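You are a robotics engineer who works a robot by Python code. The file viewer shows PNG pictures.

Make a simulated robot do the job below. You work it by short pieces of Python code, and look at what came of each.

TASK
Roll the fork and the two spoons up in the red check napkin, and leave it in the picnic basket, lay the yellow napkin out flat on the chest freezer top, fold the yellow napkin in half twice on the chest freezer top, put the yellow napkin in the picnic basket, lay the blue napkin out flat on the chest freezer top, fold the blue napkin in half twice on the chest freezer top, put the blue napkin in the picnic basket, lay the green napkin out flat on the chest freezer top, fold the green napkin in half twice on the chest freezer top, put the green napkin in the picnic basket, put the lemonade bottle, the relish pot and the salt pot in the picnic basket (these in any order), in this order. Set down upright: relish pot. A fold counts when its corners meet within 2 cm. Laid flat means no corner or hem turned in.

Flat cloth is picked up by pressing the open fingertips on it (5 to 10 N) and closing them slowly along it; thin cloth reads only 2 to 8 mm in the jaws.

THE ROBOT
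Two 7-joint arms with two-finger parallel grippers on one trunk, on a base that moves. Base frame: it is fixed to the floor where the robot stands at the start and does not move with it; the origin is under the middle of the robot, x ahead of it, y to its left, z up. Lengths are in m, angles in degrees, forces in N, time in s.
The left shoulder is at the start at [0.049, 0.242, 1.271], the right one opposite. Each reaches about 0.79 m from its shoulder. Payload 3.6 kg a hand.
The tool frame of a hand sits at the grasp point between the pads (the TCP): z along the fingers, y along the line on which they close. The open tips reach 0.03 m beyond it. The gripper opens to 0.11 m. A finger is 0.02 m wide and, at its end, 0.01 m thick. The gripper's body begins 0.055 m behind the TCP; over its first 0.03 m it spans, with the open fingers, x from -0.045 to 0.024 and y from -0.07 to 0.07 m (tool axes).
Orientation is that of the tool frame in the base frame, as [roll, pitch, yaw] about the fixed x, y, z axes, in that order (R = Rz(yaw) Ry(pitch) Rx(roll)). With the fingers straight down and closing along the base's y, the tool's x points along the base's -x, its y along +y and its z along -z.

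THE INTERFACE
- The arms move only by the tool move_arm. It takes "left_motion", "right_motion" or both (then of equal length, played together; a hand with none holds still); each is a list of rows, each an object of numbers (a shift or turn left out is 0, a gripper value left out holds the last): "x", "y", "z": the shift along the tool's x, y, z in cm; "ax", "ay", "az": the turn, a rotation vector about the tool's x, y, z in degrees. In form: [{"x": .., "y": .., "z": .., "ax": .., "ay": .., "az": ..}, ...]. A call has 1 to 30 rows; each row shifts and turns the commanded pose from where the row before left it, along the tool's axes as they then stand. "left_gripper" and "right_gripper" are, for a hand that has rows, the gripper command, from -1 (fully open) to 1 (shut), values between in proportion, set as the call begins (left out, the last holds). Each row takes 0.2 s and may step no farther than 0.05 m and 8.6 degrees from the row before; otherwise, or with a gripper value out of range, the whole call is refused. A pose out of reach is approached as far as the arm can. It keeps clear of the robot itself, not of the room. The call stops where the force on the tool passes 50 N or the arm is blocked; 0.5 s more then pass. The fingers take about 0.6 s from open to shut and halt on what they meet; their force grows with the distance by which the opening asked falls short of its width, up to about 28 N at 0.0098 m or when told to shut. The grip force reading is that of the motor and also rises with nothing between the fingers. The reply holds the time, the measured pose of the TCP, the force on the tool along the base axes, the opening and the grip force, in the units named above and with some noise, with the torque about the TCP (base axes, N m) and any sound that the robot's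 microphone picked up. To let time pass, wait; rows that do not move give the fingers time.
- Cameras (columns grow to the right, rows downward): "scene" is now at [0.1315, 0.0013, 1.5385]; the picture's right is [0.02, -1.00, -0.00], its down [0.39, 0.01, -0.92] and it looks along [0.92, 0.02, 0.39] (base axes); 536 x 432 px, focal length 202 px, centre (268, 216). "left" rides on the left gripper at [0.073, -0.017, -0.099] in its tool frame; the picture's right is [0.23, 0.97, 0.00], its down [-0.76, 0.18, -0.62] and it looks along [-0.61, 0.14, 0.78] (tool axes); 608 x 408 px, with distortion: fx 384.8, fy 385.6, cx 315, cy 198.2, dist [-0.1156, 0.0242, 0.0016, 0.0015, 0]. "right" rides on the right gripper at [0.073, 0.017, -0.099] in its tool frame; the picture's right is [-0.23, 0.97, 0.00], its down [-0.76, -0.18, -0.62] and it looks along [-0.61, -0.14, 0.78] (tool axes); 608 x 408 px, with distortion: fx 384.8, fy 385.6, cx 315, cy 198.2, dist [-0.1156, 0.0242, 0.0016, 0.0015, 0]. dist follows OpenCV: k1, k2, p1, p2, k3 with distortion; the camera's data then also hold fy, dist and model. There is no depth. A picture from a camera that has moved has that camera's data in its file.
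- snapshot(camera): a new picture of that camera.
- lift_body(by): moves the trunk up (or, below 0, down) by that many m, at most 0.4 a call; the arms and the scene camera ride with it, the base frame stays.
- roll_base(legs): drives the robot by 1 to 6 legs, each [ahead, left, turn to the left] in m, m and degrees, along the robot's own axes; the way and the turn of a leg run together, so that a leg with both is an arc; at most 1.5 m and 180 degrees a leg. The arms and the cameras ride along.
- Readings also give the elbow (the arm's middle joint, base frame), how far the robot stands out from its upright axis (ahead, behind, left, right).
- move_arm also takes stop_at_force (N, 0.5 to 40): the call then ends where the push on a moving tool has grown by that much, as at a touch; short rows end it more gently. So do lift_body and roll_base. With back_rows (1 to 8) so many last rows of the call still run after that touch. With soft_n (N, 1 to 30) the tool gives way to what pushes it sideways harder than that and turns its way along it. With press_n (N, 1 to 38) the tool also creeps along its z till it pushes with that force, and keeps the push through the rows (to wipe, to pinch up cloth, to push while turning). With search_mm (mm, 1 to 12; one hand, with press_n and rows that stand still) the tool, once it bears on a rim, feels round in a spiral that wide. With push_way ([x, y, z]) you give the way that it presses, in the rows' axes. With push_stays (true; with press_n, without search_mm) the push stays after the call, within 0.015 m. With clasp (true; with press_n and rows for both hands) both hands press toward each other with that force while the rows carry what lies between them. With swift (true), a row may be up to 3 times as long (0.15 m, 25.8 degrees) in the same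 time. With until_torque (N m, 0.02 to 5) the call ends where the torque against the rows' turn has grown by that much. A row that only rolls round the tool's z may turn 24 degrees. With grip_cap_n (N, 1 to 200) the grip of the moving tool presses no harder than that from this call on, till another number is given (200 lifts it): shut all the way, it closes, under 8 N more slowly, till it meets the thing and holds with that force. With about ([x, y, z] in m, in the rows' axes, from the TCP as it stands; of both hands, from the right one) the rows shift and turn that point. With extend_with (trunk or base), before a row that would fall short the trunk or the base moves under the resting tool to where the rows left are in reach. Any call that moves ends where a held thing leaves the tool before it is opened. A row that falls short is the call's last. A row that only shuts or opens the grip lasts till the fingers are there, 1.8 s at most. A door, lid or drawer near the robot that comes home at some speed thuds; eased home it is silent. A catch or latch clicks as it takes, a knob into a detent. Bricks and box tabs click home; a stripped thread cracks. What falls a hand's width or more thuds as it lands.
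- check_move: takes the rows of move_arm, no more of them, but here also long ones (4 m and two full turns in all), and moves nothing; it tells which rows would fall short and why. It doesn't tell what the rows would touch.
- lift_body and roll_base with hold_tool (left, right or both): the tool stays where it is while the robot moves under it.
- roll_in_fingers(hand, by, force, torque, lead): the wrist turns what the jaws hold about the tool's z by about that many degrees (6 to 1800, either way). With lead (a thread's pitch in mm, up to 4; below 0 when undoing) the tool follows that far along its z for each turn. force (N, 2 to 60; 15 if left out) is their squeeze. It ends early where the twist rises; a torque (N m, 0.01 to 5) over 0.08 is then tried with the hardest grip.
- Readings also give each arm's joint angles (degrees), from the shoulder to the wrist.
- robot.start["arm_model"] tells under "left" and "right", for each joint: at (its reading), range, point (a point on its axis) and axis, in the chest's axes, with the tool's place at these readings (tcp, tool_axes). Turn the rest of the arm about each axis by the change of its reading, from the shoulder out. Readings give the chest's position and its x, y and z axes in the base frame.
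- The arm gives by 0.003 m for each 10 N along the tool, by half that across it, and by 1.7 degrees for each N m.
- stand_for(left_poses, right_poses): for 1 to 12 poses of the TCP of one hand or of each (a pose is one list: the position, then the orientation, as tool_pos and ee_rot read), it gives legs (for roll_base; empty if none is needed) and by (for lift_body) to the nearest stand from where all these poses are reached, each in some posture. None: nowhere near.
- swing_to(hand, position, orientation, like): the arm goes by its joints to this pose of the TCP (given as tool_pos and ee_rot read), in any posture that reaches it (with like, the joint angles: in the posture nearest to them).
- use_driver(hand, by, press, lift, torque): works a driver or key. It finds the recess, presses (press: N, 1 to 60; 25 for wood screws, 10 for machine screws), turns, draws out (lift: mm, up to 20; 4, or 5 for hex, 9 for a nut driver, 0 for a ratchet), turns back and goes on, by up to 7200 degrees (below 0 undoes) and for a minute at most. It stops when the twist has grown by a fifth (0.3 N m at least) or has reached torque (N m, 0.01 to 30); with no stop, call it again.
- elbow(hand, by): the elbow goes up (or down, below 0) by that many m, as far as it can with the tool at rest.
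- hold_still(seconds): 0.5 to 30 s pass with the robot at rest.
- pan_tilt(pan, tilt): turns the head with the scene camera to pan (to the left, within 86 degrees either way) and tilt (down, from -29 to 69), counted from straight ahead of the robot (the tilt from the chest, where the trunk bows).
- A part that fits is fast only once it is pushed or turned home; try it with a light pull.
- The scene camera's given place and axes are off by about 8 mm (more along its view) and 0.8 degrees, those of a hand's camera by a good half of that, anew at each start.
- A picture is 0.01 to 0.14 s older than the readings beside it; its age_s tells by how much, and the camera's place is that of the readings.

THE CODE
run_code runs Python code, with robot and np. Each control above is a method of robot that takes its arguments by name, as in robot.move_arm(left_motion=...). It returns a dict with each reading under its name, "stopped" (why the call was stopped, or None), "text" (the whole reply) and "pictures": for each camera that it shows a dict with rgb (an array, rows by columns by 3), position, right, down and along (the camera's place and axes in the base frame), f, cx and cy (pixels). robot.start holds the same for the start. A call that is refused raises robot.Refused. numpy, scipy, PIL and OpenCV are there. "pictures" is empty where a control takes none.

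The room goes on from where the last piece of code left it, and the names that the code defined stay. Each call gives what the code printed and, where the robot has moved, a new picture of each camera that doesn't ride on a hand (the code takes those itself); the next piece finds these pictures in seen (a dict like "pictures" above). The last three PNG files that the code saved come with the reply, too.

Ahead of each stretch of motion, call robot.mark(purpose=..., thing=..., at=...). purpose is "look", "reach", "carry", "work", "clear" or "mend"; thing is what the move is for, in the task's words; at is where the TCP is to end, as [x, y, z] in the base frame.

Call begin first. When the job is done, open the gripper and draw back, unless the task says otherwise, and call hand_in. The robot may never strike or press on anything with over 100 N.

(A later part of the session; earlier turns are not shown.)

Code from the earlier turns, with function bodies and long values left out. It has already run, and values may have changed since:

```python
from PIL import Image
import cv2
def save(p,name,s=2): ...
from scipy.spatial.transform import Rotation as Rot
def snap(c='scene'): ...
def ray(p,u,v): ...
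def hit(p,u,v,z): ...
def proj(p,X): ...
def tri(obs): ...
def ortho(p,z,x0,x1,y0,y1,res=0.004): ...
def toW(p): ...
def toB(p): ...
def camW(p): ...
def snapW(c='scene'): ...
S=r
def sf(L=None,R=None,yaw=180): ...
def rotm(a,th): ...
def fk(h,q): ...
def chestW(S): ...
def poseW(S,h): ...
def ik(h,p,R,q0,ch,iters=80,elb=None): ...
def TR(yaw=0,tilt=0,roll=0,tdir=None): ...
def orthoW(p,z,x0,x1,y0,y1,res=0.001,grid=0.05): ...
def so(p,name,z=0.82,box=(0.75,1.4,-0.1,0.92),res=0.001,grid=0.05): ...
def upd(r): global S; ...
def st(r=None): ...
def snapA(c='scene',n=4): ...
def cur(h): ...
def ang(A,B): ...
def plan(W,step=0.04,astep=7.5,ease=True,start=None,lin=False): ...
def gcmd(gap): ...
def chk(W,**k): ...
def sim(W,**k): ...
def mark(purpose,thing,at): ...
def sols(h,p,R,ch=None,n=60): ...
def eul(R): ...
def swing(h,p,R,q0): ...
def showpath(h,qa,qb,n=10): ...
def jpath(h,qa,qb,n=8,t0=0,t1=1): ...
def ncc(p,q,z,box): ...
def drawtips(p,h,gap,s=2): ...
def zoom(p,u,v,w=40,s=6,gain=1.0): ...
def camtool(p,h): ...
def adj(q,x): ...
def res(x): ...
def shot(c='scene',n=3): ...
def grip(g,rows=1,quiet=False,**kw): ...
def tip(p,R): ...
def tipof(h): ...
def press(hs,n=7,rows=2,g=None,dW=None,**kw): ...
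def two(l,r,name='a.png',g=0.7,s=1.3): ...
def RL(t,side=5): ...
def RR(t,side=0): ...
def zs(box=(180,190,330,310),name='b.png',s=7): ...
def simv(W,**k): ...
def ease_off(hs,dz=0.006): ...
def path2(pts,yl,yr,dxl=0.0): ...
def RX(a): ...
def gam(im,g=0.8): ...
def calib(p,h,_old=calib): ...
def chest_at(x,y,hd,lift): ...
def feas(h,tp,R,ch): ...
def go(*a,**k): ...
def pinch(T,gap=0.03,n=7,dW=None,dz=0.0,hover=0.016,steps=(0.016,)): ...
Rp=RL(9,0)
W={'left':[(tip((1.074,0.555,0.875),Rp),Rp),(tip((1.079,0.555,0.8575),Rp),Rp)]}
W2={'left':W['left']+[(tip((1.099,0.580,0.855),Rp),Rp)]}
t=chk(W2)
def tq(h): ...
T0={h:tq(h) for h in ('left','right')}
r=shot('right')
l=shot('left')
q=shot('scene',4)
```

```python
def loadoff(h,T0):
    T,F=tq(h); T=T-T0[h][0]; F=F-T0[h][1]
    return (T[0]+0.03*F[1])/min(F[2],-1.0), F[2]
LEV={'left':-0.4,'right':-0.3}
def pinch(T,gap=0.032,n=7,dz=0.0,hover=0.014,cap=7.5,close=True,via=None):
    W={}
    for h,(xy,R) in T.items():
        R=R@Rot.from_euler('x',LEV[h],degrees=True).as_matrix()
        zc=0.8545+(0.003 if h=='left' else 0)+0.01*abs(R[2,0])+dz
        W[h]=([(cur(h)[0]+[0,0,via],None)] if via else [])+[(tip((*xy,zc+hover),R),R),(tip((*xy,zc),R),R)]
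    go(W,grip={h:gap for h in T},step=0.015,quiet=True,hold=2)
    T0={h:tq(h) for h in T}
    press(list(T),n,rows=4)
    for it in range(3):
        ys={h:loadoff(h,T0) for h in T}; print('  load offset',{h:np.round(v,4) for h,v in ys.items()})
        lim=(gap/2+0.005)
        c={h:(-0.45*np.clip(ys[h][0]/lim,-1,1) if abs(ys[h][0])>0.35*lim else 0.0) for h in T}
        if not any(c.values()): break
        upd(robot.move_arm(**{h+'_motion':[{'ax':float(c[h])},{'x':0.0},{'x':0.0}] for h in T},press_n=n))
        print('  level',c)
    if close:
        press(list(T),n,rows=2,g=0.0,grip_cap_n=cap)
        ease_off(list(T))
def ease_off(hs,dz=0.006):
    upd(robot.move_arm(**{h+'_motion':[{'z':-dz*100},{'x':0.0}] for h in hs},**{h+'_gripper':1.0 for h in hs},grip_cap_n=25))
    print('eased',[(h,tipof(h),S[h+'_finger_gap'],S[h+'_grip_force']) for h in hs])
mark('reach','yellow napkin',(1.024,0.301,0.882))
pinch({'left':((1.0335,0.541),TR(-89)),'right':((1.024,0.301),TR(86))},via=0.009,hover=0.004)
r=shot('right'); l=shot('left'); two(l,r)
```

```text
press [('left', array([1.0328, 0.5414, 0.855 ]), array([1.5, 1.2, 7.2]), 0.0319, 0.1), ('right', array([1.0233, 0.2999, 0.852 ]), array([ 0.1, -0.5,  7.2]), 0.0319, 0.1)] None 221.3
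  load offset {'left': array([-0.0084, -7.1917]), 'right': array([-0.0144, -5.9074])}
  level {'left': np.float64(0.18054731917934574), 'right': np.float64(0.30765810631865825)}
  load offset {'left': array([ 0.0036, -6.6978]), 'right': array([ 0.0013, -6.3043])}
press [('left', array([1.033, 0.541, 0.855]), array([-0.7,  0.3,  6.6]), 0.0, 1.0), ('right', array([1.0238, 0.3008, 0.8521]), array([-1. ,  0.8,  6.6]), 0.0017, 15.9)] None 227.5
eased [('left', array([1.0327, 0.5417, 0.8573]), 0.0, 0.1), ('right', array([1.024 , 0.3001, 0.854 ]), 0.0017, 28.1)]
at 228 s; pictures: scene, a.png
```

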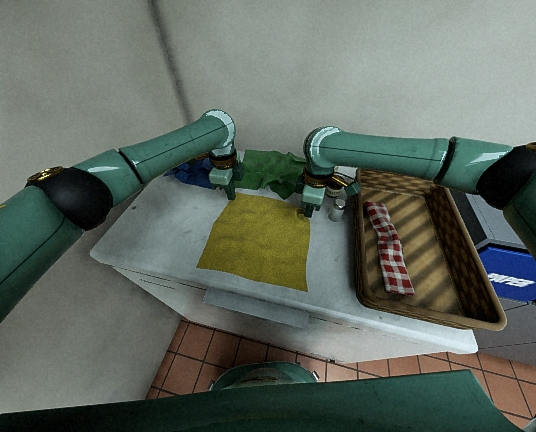

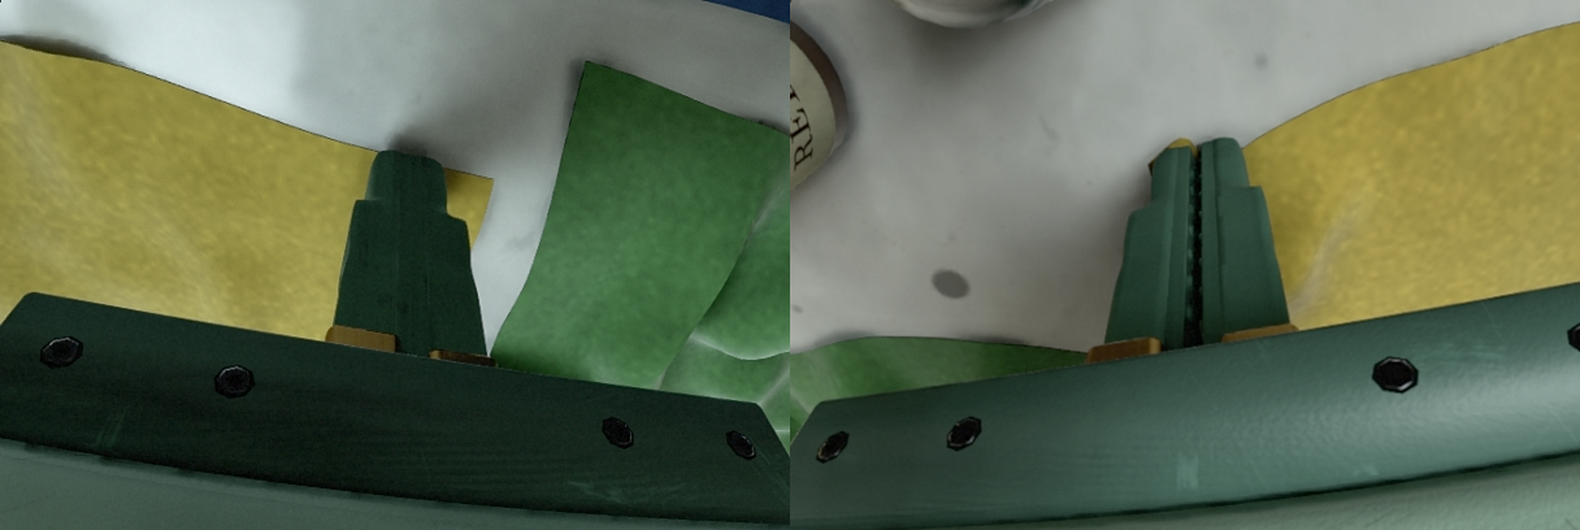

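```python
mark('mend','yellow napkin',(1.04,0.535,0.885))
go({'left':[(tip((1.036,0.536,0.868),TR(-89)),None)]},step=0.012,quiet=True)
grip({'left':0.036},quiet=True)
l=shot('left')
Image.fromarray(gam(orthoW(l,0.855,0.96,1.12,0.44,0.60,0.0002,0.01))).save('b.png')
q=shot('scene',4); so(q,'a.png',0.852,(0.72,1.16,0.16,0.70),0.0006)
```

```text
at 230 s; pictures: scene, b.png, a.png
```

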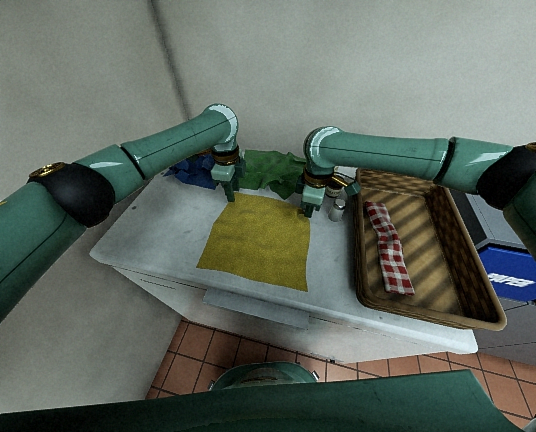

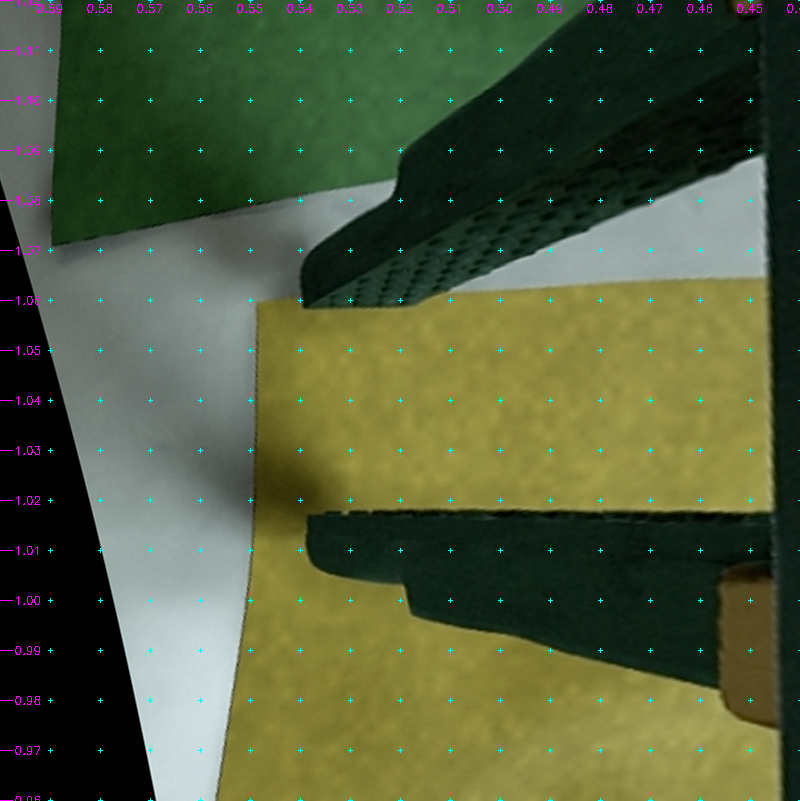

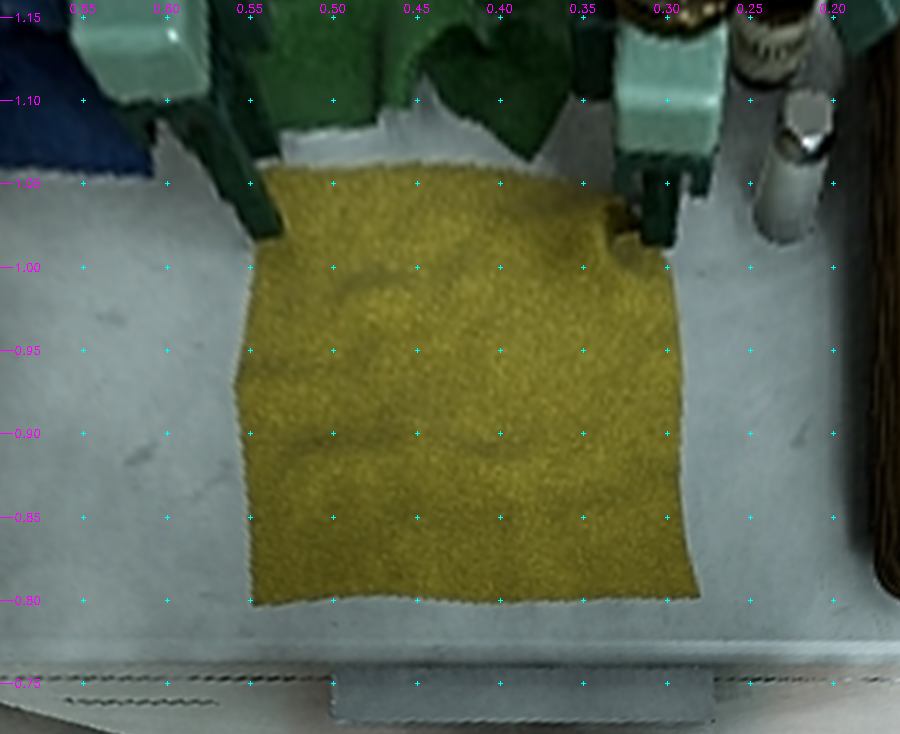

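```python
LEV={'left':-0.25,'right':0.0}
pinch({'left':((1.043,0.533),TR(-89))},gap=0.036,n=8,hover=0.004,close=False)
press(['left'],8,rows=2,g=0.024,grip_cap_n=7.5)
l=shot('left'); save(l,'a.png',2)
```

```text
press [('left', array([1.0427, 0.5335, 0.855 ]), array([0.7, 1.2, 7.7]), 0.0359, 0.1)] None 231.4
  load offset {'left': array([-0.0056, -7.6935])}
press [('left', array([1.0424, 0.533 , 0.855 ]), array([0.4, 1.1, 7.7]), 0.0223, 0.8)] None 233.0
at 233 s; pictures: scene, a.png
```

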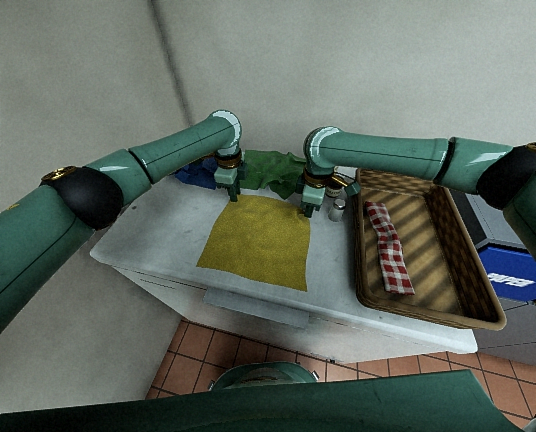

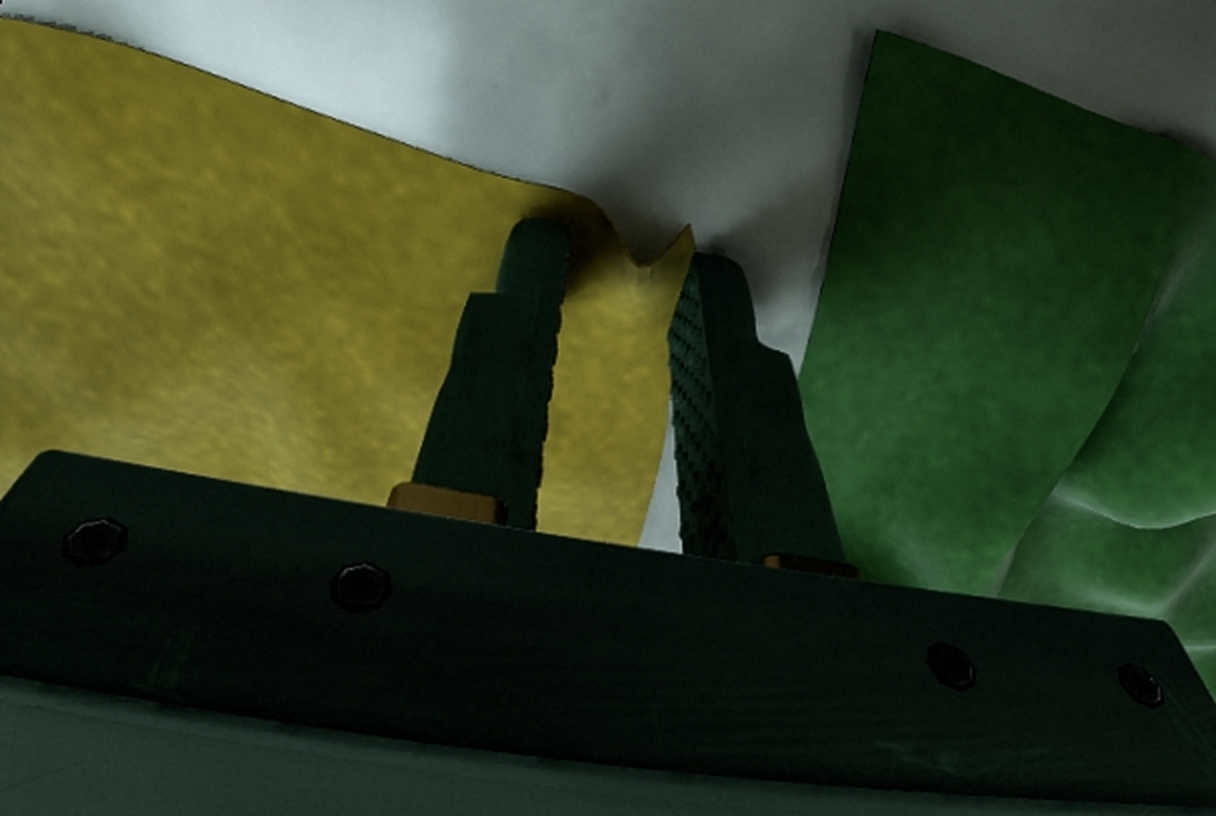

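```python
press(['left'],7,rows=2,g=0.0,grip_cap_n=25)
ease_off(['left'])
l=shot('left'); r=shot('right'); two(l,r)
print(tipof('left'),tipof('right'))
def path3(pts):
    return {'left':[(tip((xl,yl,z),RL(t,sd)),RL(t,sd)) for xl,yl,xr,yr,z,t,sd in pts],'right':[(tip((xr,yr,z),RR(t)),RR(t)) for xl,yl,xr,yr,z,t,sd in pts]}
if S['left_finger_gap']>0.001:
    W=path3([(1.06,0.533,1.05,0.298,0.885,8,0),(1.07,0.533,1.07,0.298,0.925,16,0),(1.0,0.533,1.0,0.298,0.945,26,2),(0.945,0.533,0.945,0.298,0.90,35,6)])
    simv(W); t=chk(W)
    mark('work','yellow napkin',W['right'][-1][0])
    if 'every' in t: go(W,step=0.02)
    l=shot('left'); r=shot('right'); two(l,r,'c.png')
    Image.fromarray(gam(np.concatenate([orthoW(l,0.854,0.78,1.08,0.42,0.62,0.0004,0.02),orthoW(r,0.853,0.78,1.08,0.22,0.42,0.0004,0.02)],1))).save('b.png')
```

```text
press [('left', array([1.0425, 0.5328, 0.8551]), array([ 0.4, -0.8,  6. ]), 0.0019, 27.9)] None 234.3
eased [('left', array([1.0424, 0.533 , 0.8581]), 0.0019, 27.8)]
[1.0424 0.533  0.8581] [1.0241 0.3    0.8541]
left err 0.0001 q [  82.   33.  -89.  120.   70. -101.   14.] elb [0.69 0.77 1.09] maxY 0.770 minZ 1.088 margin j4 24
right err 0.0001 q [  99.   30. -110.  132.   86. -116.   73.] elb [0.94 0.05 1.16] maxY 0.047 minZ 1.128 margin j4 12
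rows 8 | every row is in reach
t 238.1 stopped None | base [0.4864 0.2987] 17.6 chest [0.5373 0.3142 1.1728] pitch 9.3 out [0.52, 0.32, 0.45, 0.44]
  left [0.9273 0.5298 0.9241] z [ 0.57  0.1  -0.81] y [0.82 0.   0.58] F [ 0.6  0.2 -0.1] gap 0.0019 g 28.1 elb [0.69 0.77 1.08] q [  80   33  -87  120   69 -102   14]
  right [0.9274 0.2983 0.9246] z [ 0.57  0.   -0.82] y [-0.82  0.01 -0.57] F [0.1 0.9 0.4] gap 0.0017 g 27.7 elb [0.94 0.04 1.16] q [  99   30 -110  132   86 -116   73]
at 238 s; pictures: scene, a.png, c.png, b.png
```

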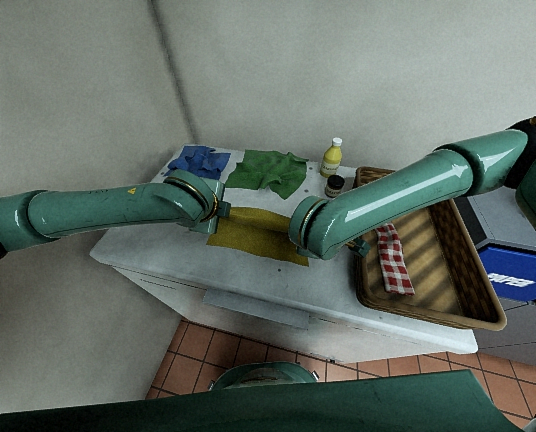

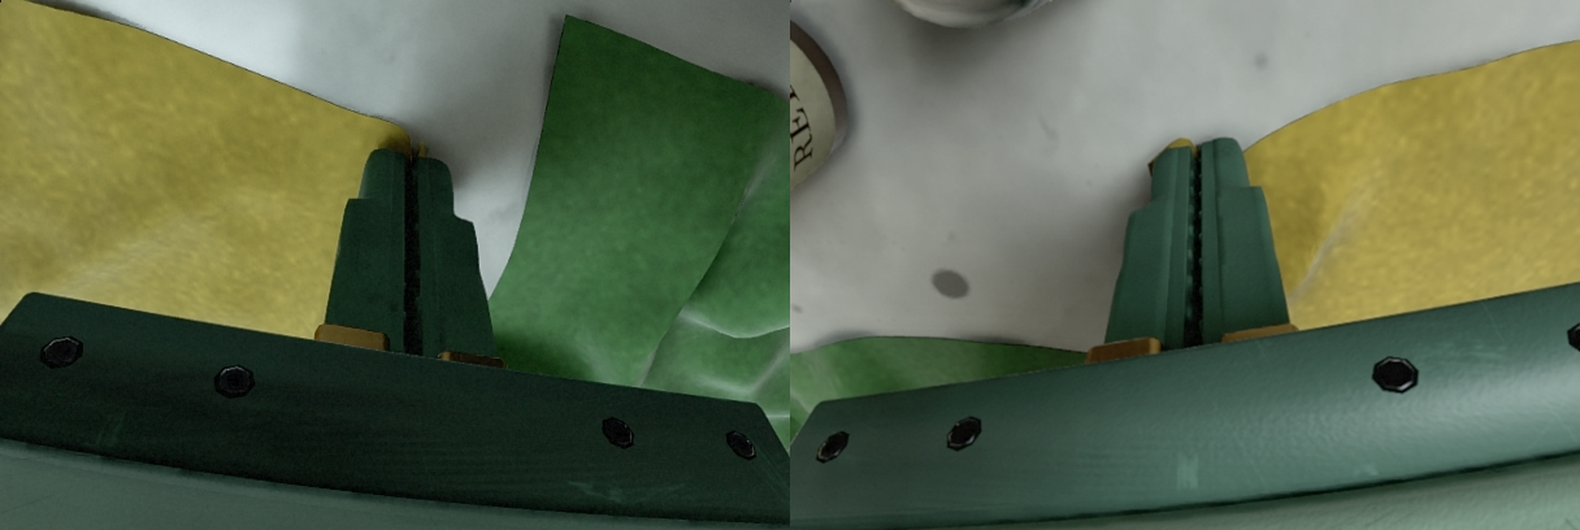

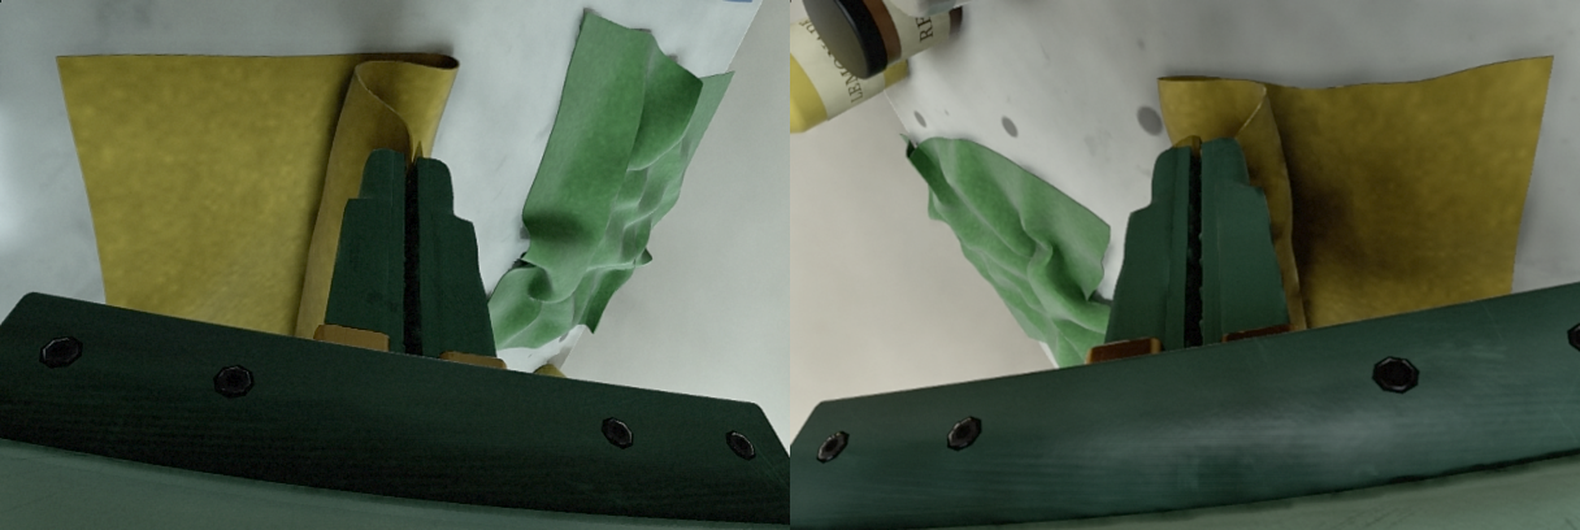

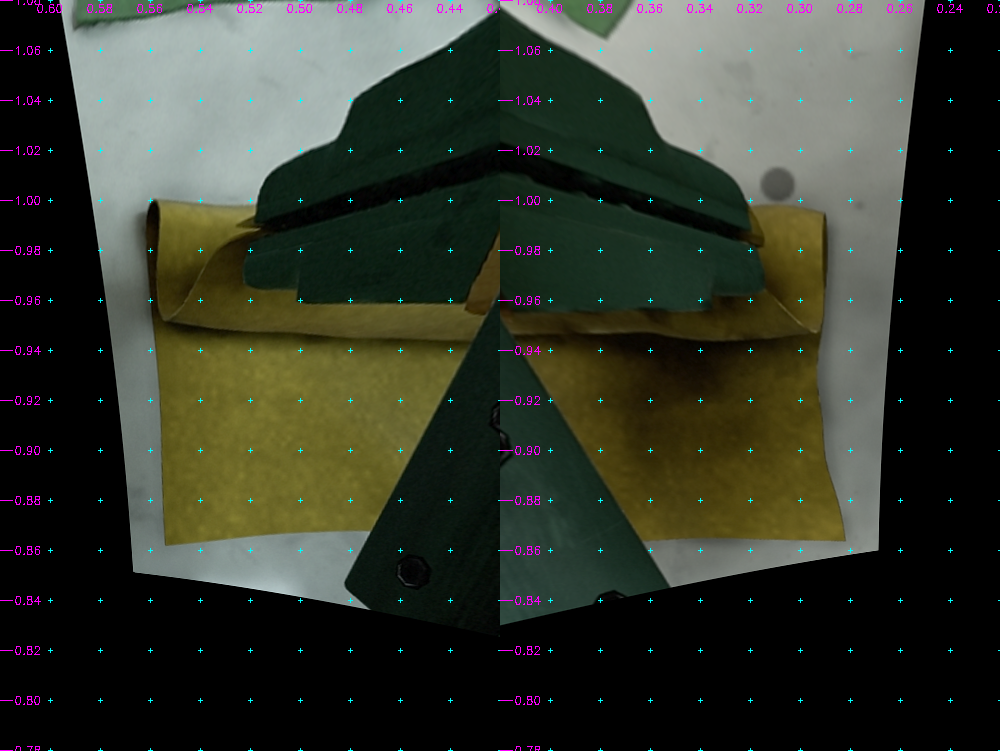

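```python
for tl in (40,37,35,32):
    W=path3([(0.915,0.537,0.915,0.298,0.882,tl,7),(0.892,0.539,0.893,0.298,0.867,tl,8)])
    simv(W); t=chk(W)
    if 'every' in t: break
go(W,step=0.015)
l=shot('left'); r=shot('right'); two(l,r,'c.png')
Image.fromarray(gam(np.concatenate([orthoW(l,0.854,0.78,1.08,0.42,0.62,0.0004,0.02),orthoW(r,0.853,0.78,1.08,0.22,0.42,0.0004,0.02)],1))).save('b.png')
```

```text
left err 0.0 q [  73.   38.  -93.  131.   55. -107.   24.] elb [0.66 0.78 1.05] maxY 0.782 minZ 1.052 margin j4 13
right err 0.0001 q [  96.   20. -120.  137.   85. -129.   97.] elb [0.94 0.1  1.14] maxY 0.103 minZ 1.138 margin j4 7
rows 3 | every row is in reach
t 239.9 stopped None | base [0.4864 0.2987] 17.6 chest [0.5374 0.3141 1.1724] pitch 9.3 out [0.47, 0.32, 0.47, 0.39]
  left [0.8731 0.5355 0.89  ] z [ 0.63  0.13 -0.76] y [ 0.77 -0.    0.64] F [ 0.2 -2.4  0. ] gap 0.0019 g 27.5 elb [0.66 0.78 1.06] q [  74   38  -94  131   56 -106   24]
  right [0.8735 0.2989 0.8887] z [ 0.65 -0.   -0.76] y [-0.76 -0.01 -0.65] F [0.3 3.  0.1] gap 0.0017 g 28.0 elb [0.94 0.11 1.14] q [  96   19 -120  136   86 -130   98]
at 240 s; pictures: scene, c.png, b.png
```

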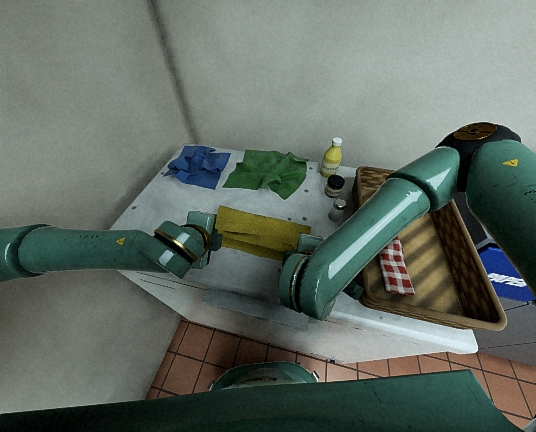

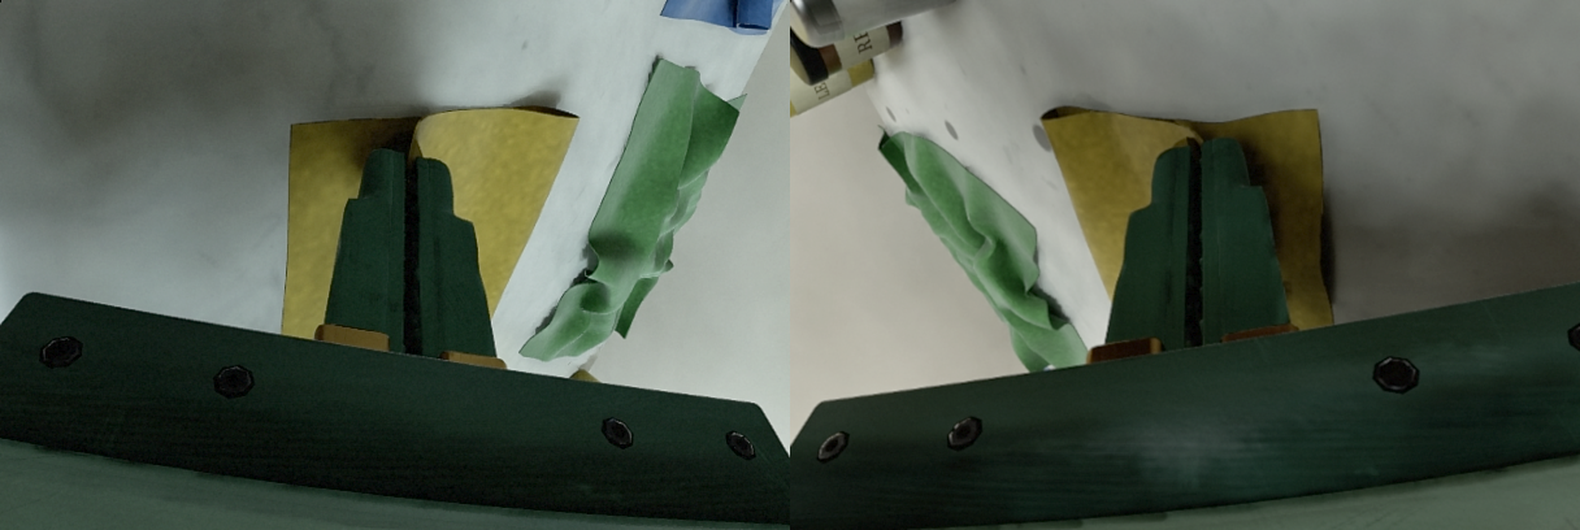

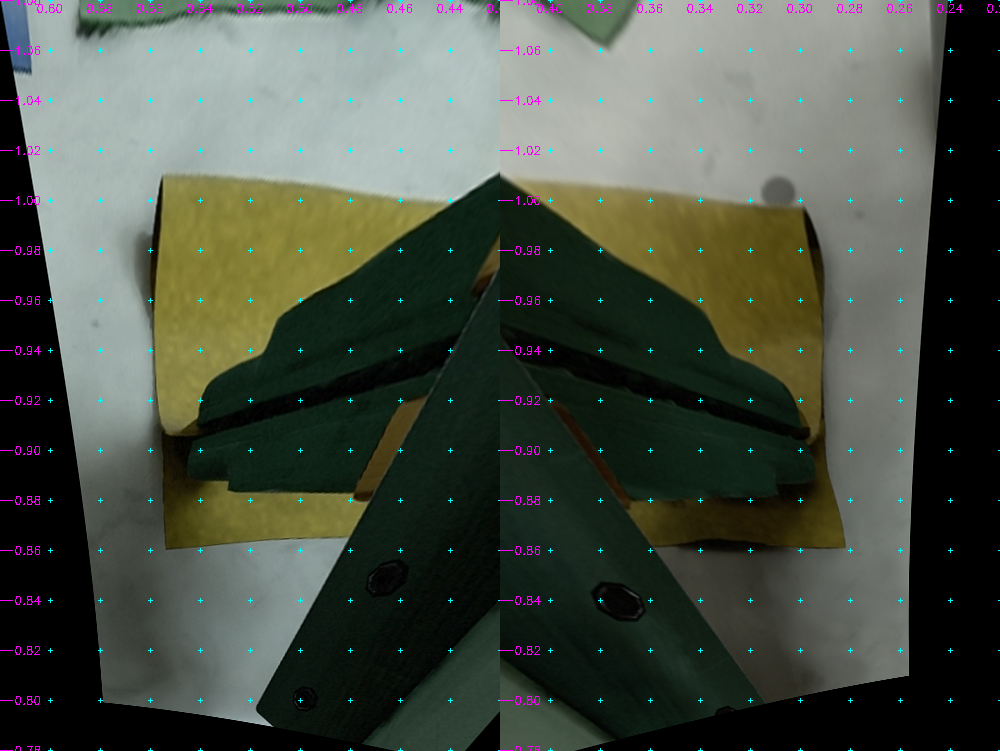

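```python
W=path3([(0.868,0.538,0.869,0.299,0.884,36,8),(0.862,0.538,0.862,0.299,0.92,15,6)])
simv(W); t=chk(W)
mark('clear','yellow napkin',W['right'][-1][0])
go(path3([(0.891,0.537,0.892,0.300,0.868,40,8)]),grip={'left':0.018,'right':0.018},hold=1,quiet=True)
go(W,step=0.012)
l=shot('left'); r=shot('right'); two(l,r,'c.png')
Image.fromarray(gam(np.concatenate([orthoW(l,0.856,0.78,1.08,0.42,0.62,0.0004,0.02),orthoW(r,0.855,0.78,1.08,0.22,0.42,0.0004,0.02)],1))).save('b.png')
```

```text
left err 0.0001 q [  88.   35.  -86.  126.  104. -115.   20.] elb [0.69 0.78 1.12] maxY 0.786 minZ 1.060 margin j4 9
right err 0.0 q [  99.   31.  -99.  137.  108. -113.   71.] elb [0.94 0.04 1.17] maxY 0.113 minZ 1.147 margin j4 4
rows 5 | every row is in reach
t 242.8 stopped None | base [0.4863 0.2987] 17.6 chest [0.5373 0.3141 1.1725] pitch 9.3 out [0.47, 0.32, 0.46, 0.44]
  left [0.8546 0.5345 0.9495] z [ 0.26  0.1  -0.96] y [ 0.97 -0.01  0.26] F [0.3 0.3 0. ] gap 0.0178 g 0.1 elb [0.69 0.78 1.12] q [  89   36  -86  126  104 -115   20]
  right [0.8539 0.2988 0.9491] z [ 0.26  0.   -0.97] y [-0.97 -0.   -0.26] F [-0.1  0.8 -0.3] gap 0.0176 g 0.1 elb [0.94 0.04 1.16] q [  99   31  -98  137  108 -113   71]
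at 243 s; pictures: scene, c.png, b.png
```

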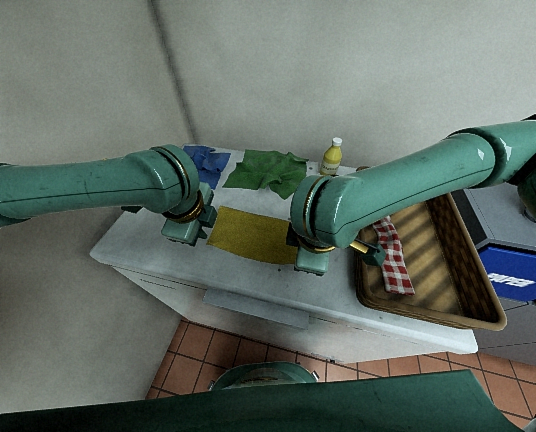

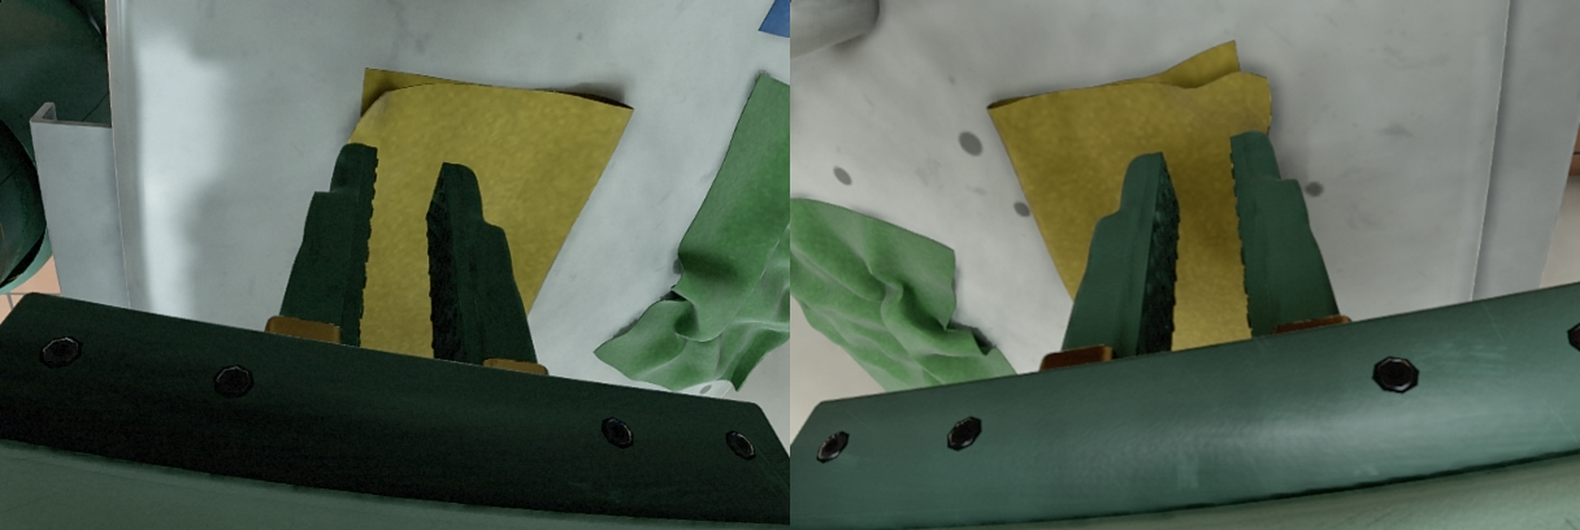

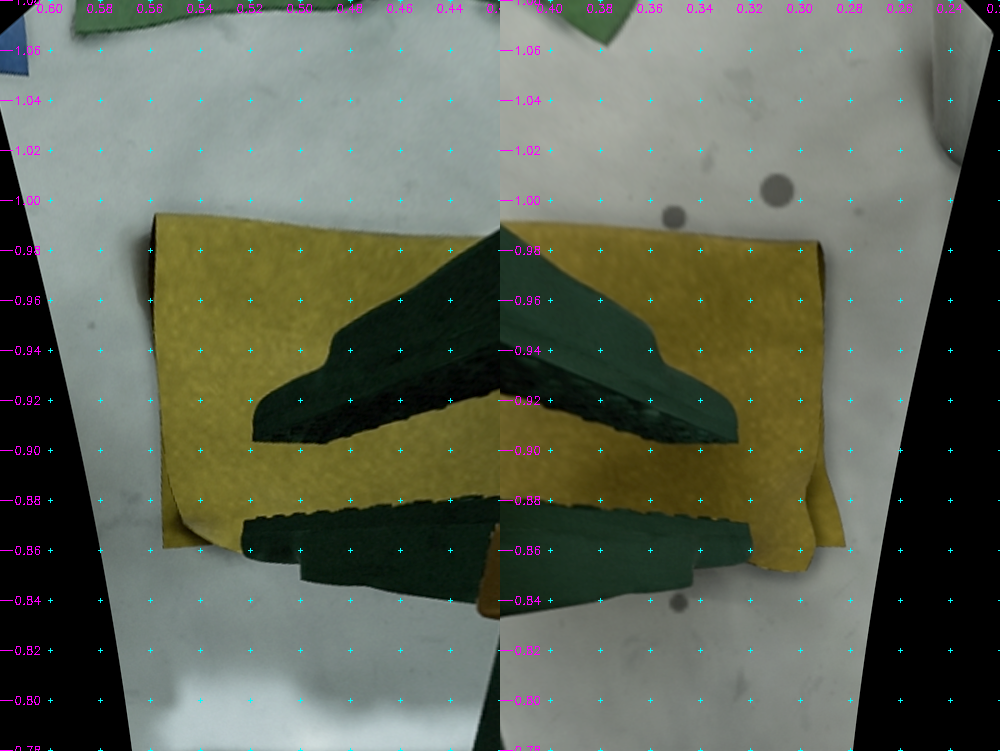

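```python
l=shot('left',6); r=shot('right',6); q=shot('scene',8)
Image.fromarray(np.concatenate([np.concatenate([zoom(l,295,80,50,7),zoom(r,345,65,50,7)],1),np.concatenate([zoom(q,215,240,25,14),zoom(q,300,255,25,14)],1)],0)).save('a.png')
```

```text
at 243 s; pictures: a.png
```

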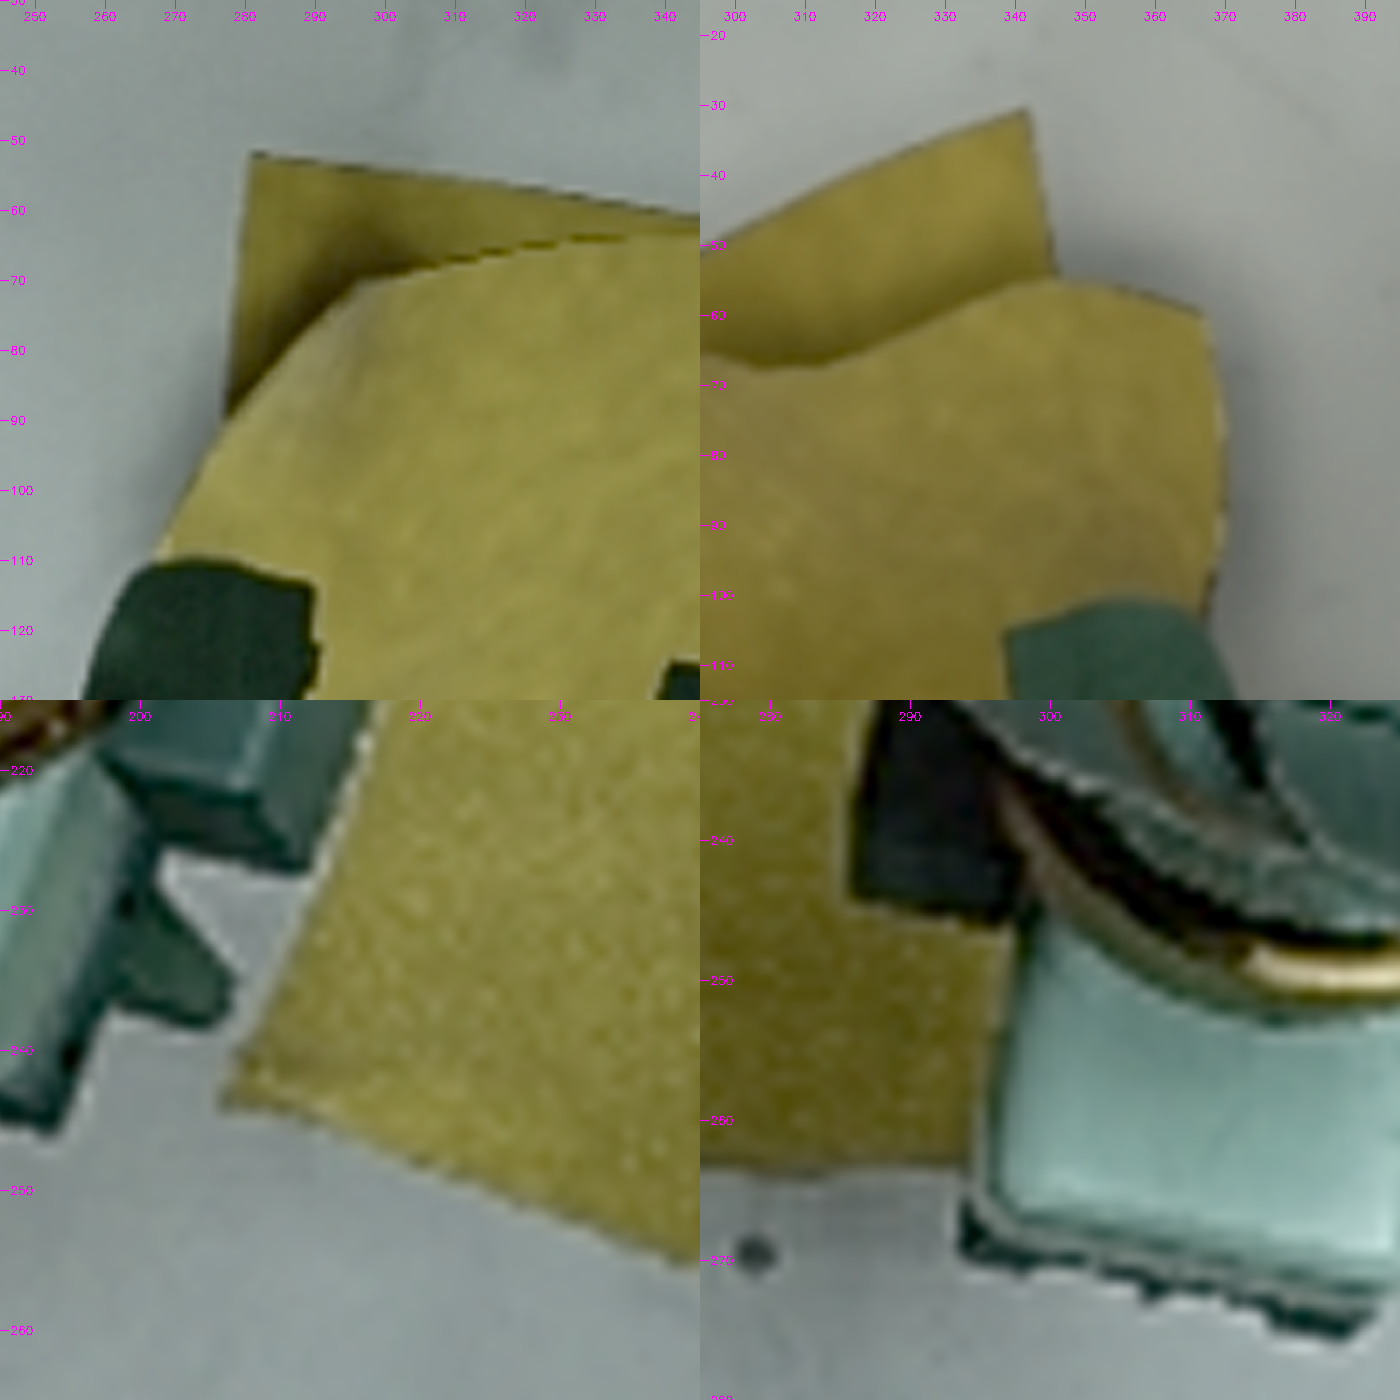

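```python
bl=hit(l,280.7,52,0.854); print('bottom L',bl,hit(q,205.7,244.3,0.853))
print(tri([(l,296.5,70),(q,207,240)]))
for z in (0.858,0.862,0.866,0.87,0.875):
    a=hit(l,296.5,70,z); b=hit(r,366.5,60,z-0.002); br=hit(r,342,30.5,0.852)
    print(z,a,round(np.linalg.norm(a-bl),4),'|',b,br,round(np.linalg.norm(b-br),4))
```

```text
bottom L [0.8612 0.5544 0.854 ] [0.8599 0.5503 0.853 ]
(array([0.8689, 0.5484, 0.8611]), [0.0003, 0.0003])
0.858 [0.8701 0.5475 0.858 ] 0.012 | [0.8517 0.2975 0.856 ] [0.8621 0.2828 0.852 ] 0.0184
0.862 [0.8689 0.5485 0.862 ] 0.0126 | [0.8509 0.2961 0.86  ] [0.8621 0.2828 0.852 ] 0.0191
0.866 [0.8677 0.5496 0.866 ] 0.0145 | [0.8501 0.2946 0.864 ] [0.8621 0.2828 0.852 ] 0.0206
0.87 [0.8665 0.5507 0.87  ] 0.0173 | [0.8493 0.2931 0.868 ] [0.8621 0.2828 0.852 ] 0.0229
0.875 [0.865 0.552 0.875] 0.0215 | [0.8482 0.2913 0.873 ] [0.8621 0.2828 0.852 ] 0.0265
at 243 s; pictures: none, as the robot has not moved
```

```python
d=np.array([0.866,-0.5,0]); Bc=np.array([0.880,0.284,0]); cen=Bc-d*(0.034/2+0.006)
Rn=TR(60); Rl=TR(-90)@Rot.from_euler('x',-0.25,degrees=True).as_matrix()
W={'right':[(tip((cen[0],cen[1],0.885),Rn),Rn),(tip((cen[0],cen[1],0.867),Rn),Rn)],'left':[(tip((0.880,0.545,0.89),Rl),Rl),(tip((0.876,0.545,0.872),Rl),Rl)]}
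simv(W); t=chk(W)
mark('work','yellow napkin',(cen[0],cen[1],0.882))
go(W,grip={'right':0.034,'left':0.002},step=0.02)
l=shot('left'); r=shot('right'); two(l,r,'c.png')
def footprint(im,box,res,cen,R,gap):
    for sg in (-1,1):
        pts=[np.array(cen[:2])+R[:2,0]*a+R[:2,1]*sg*b for a,b in [(-.01,gap/2+.001),(.01,gap/2+.001),(.01,gap/2+.011),(-.01,gap/2+.011)]]
        cv2.polylines(im,[np.array([[(box[3]-p[1])/res,(box[1]-p[0])/res] for p in pts]).astype(np.int32)],True,(255,0,0),1)
    return im
box=(0.82,0.92,0.25,0.35)
Image.fromarray(footprint(gam(orthoW(r,0.854,*box,0.00015,0.01)),box,0.00015,cen,Rn,0.034)).save('b.png')
```

```text
right err 0.0001 q [  90.   36.  -98.  127.  108. -101.   81.] elb [0.93 0.02 1.12] maxY 0.040 minZ 1.123 margin j4 8
left err 0.0 q [  83.   33.  -84.  108.  112. -111.    3.] elb [0.69 0.77 1.09] maxY 0.780 minZ 1.093 margin j4 21
rows 6 | every row is in reach
t 244.5 stopped None | base [0.4864 0.2987] 17.6 chest [0.5374 0.3142 1.1725] pitch 9.3 out [0.51, 0.32, 0.45, 0.46]
  left [0.8755 0.5451 0.9011] z [ 0.01  0.01 -1.  ] y [ 1.   -0.    0.01] F [ 0.2  0.1 -0.1] gap 0.0 g 8.9 elb [0.69 0.77 1.09] q [  83   33  -85  108  111 -111    3]
  right [0.8603 0.2953 0.8968] z [-0.01 -0.   -1.  ] y [-0.86  0.5   0.  ] F [-0.3  0.3 -0.5] gap 0.0336 g 0.1 elb [0.93 0.02 1.13] q [  91   36  -98  127  108 -100   81]
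at 245 s; pictures: scene, c.png, b.png
```

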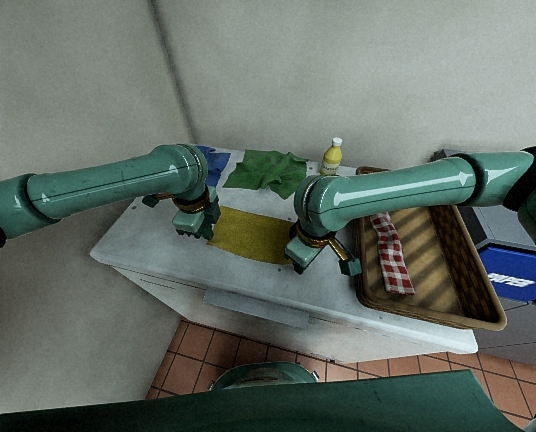

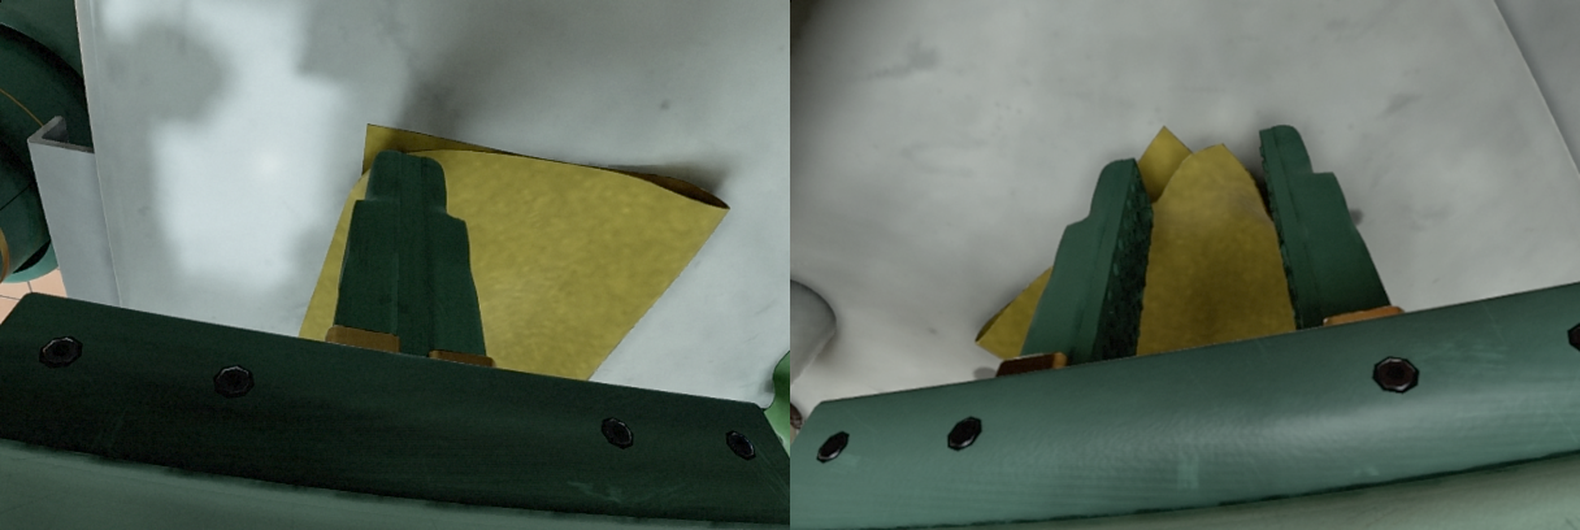

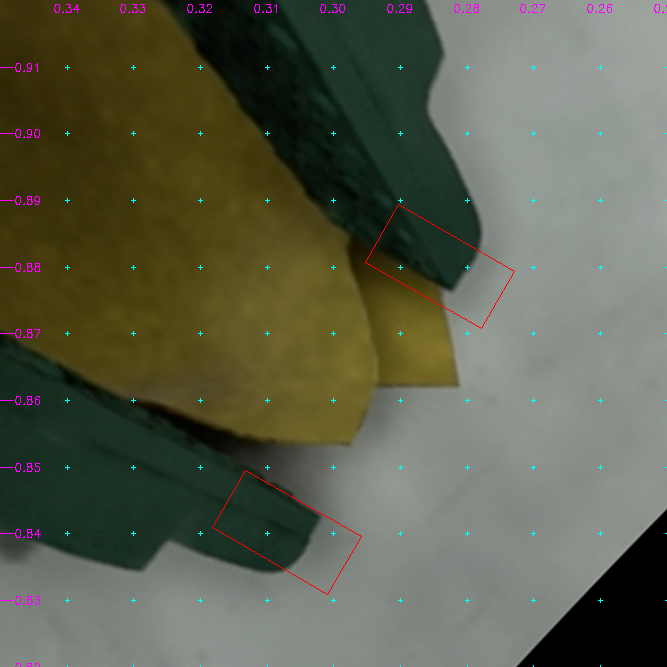

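```python
go({'right':[(tip((cen[0]+0.001,cen[1],0.8545),Rn),Rn)],'left':[(tip((0.868,0.546,0.859),Rl),Rl)]},step=0.007,quiet=True)
press(['left','right'],4,rows=3)
upd(robot.move_arm(right_motion=[{'x':0.0}]*3,right_gripper=gcmd(0.020),press_n=4,grip_cap_n=7.5)); st()
r=shot('right'); l=shot('left'); two(l,r,'c.png')
Image.fromarray(gam(orthoW(r,0.854,*box,0.00015,0.01))).save('b.png')
```

```text
press [('left', array([0.8685, 0.5466, 0.8553]), array([ 0.4,  0.3, -0.3]), 0.0, 8.4), ('right', array([0.8617, 0.2953, 0.8522]), array([-0.1, -0.4,  3.6]), 0.0336, 0.1)] None 246.6
t 248.2 stopped None | base [0.4864 0.2987] 17.6 chest [0.5372 0.314  1.1727] pitch 9.2 out [0.5, 0.32, 0.45, 0.46]
  left [0.8681 0.5468 0.8854] z [ 0.01 -0.   -1.  ] y [1.   0.   0.01] F [ 0.5  0.2 -0.1] gap 0.0 g 9.4 elb [0.69 0.77 1.08] q [  80   34  -85  109  108 -109    2]
  right [0.8614 0.2956 0.8822] z [ 0.01 -0.   -1.  ] y [-0.87  0.5  -0.01] F [ 0.5 -0.6  3.5] gap 0.0191 g 0.1 elb [0.93 0.02 1.11] q [  88   36  -98  126  104 -101   81]
at 248 s; pictures: scene, c.png, b.png
```

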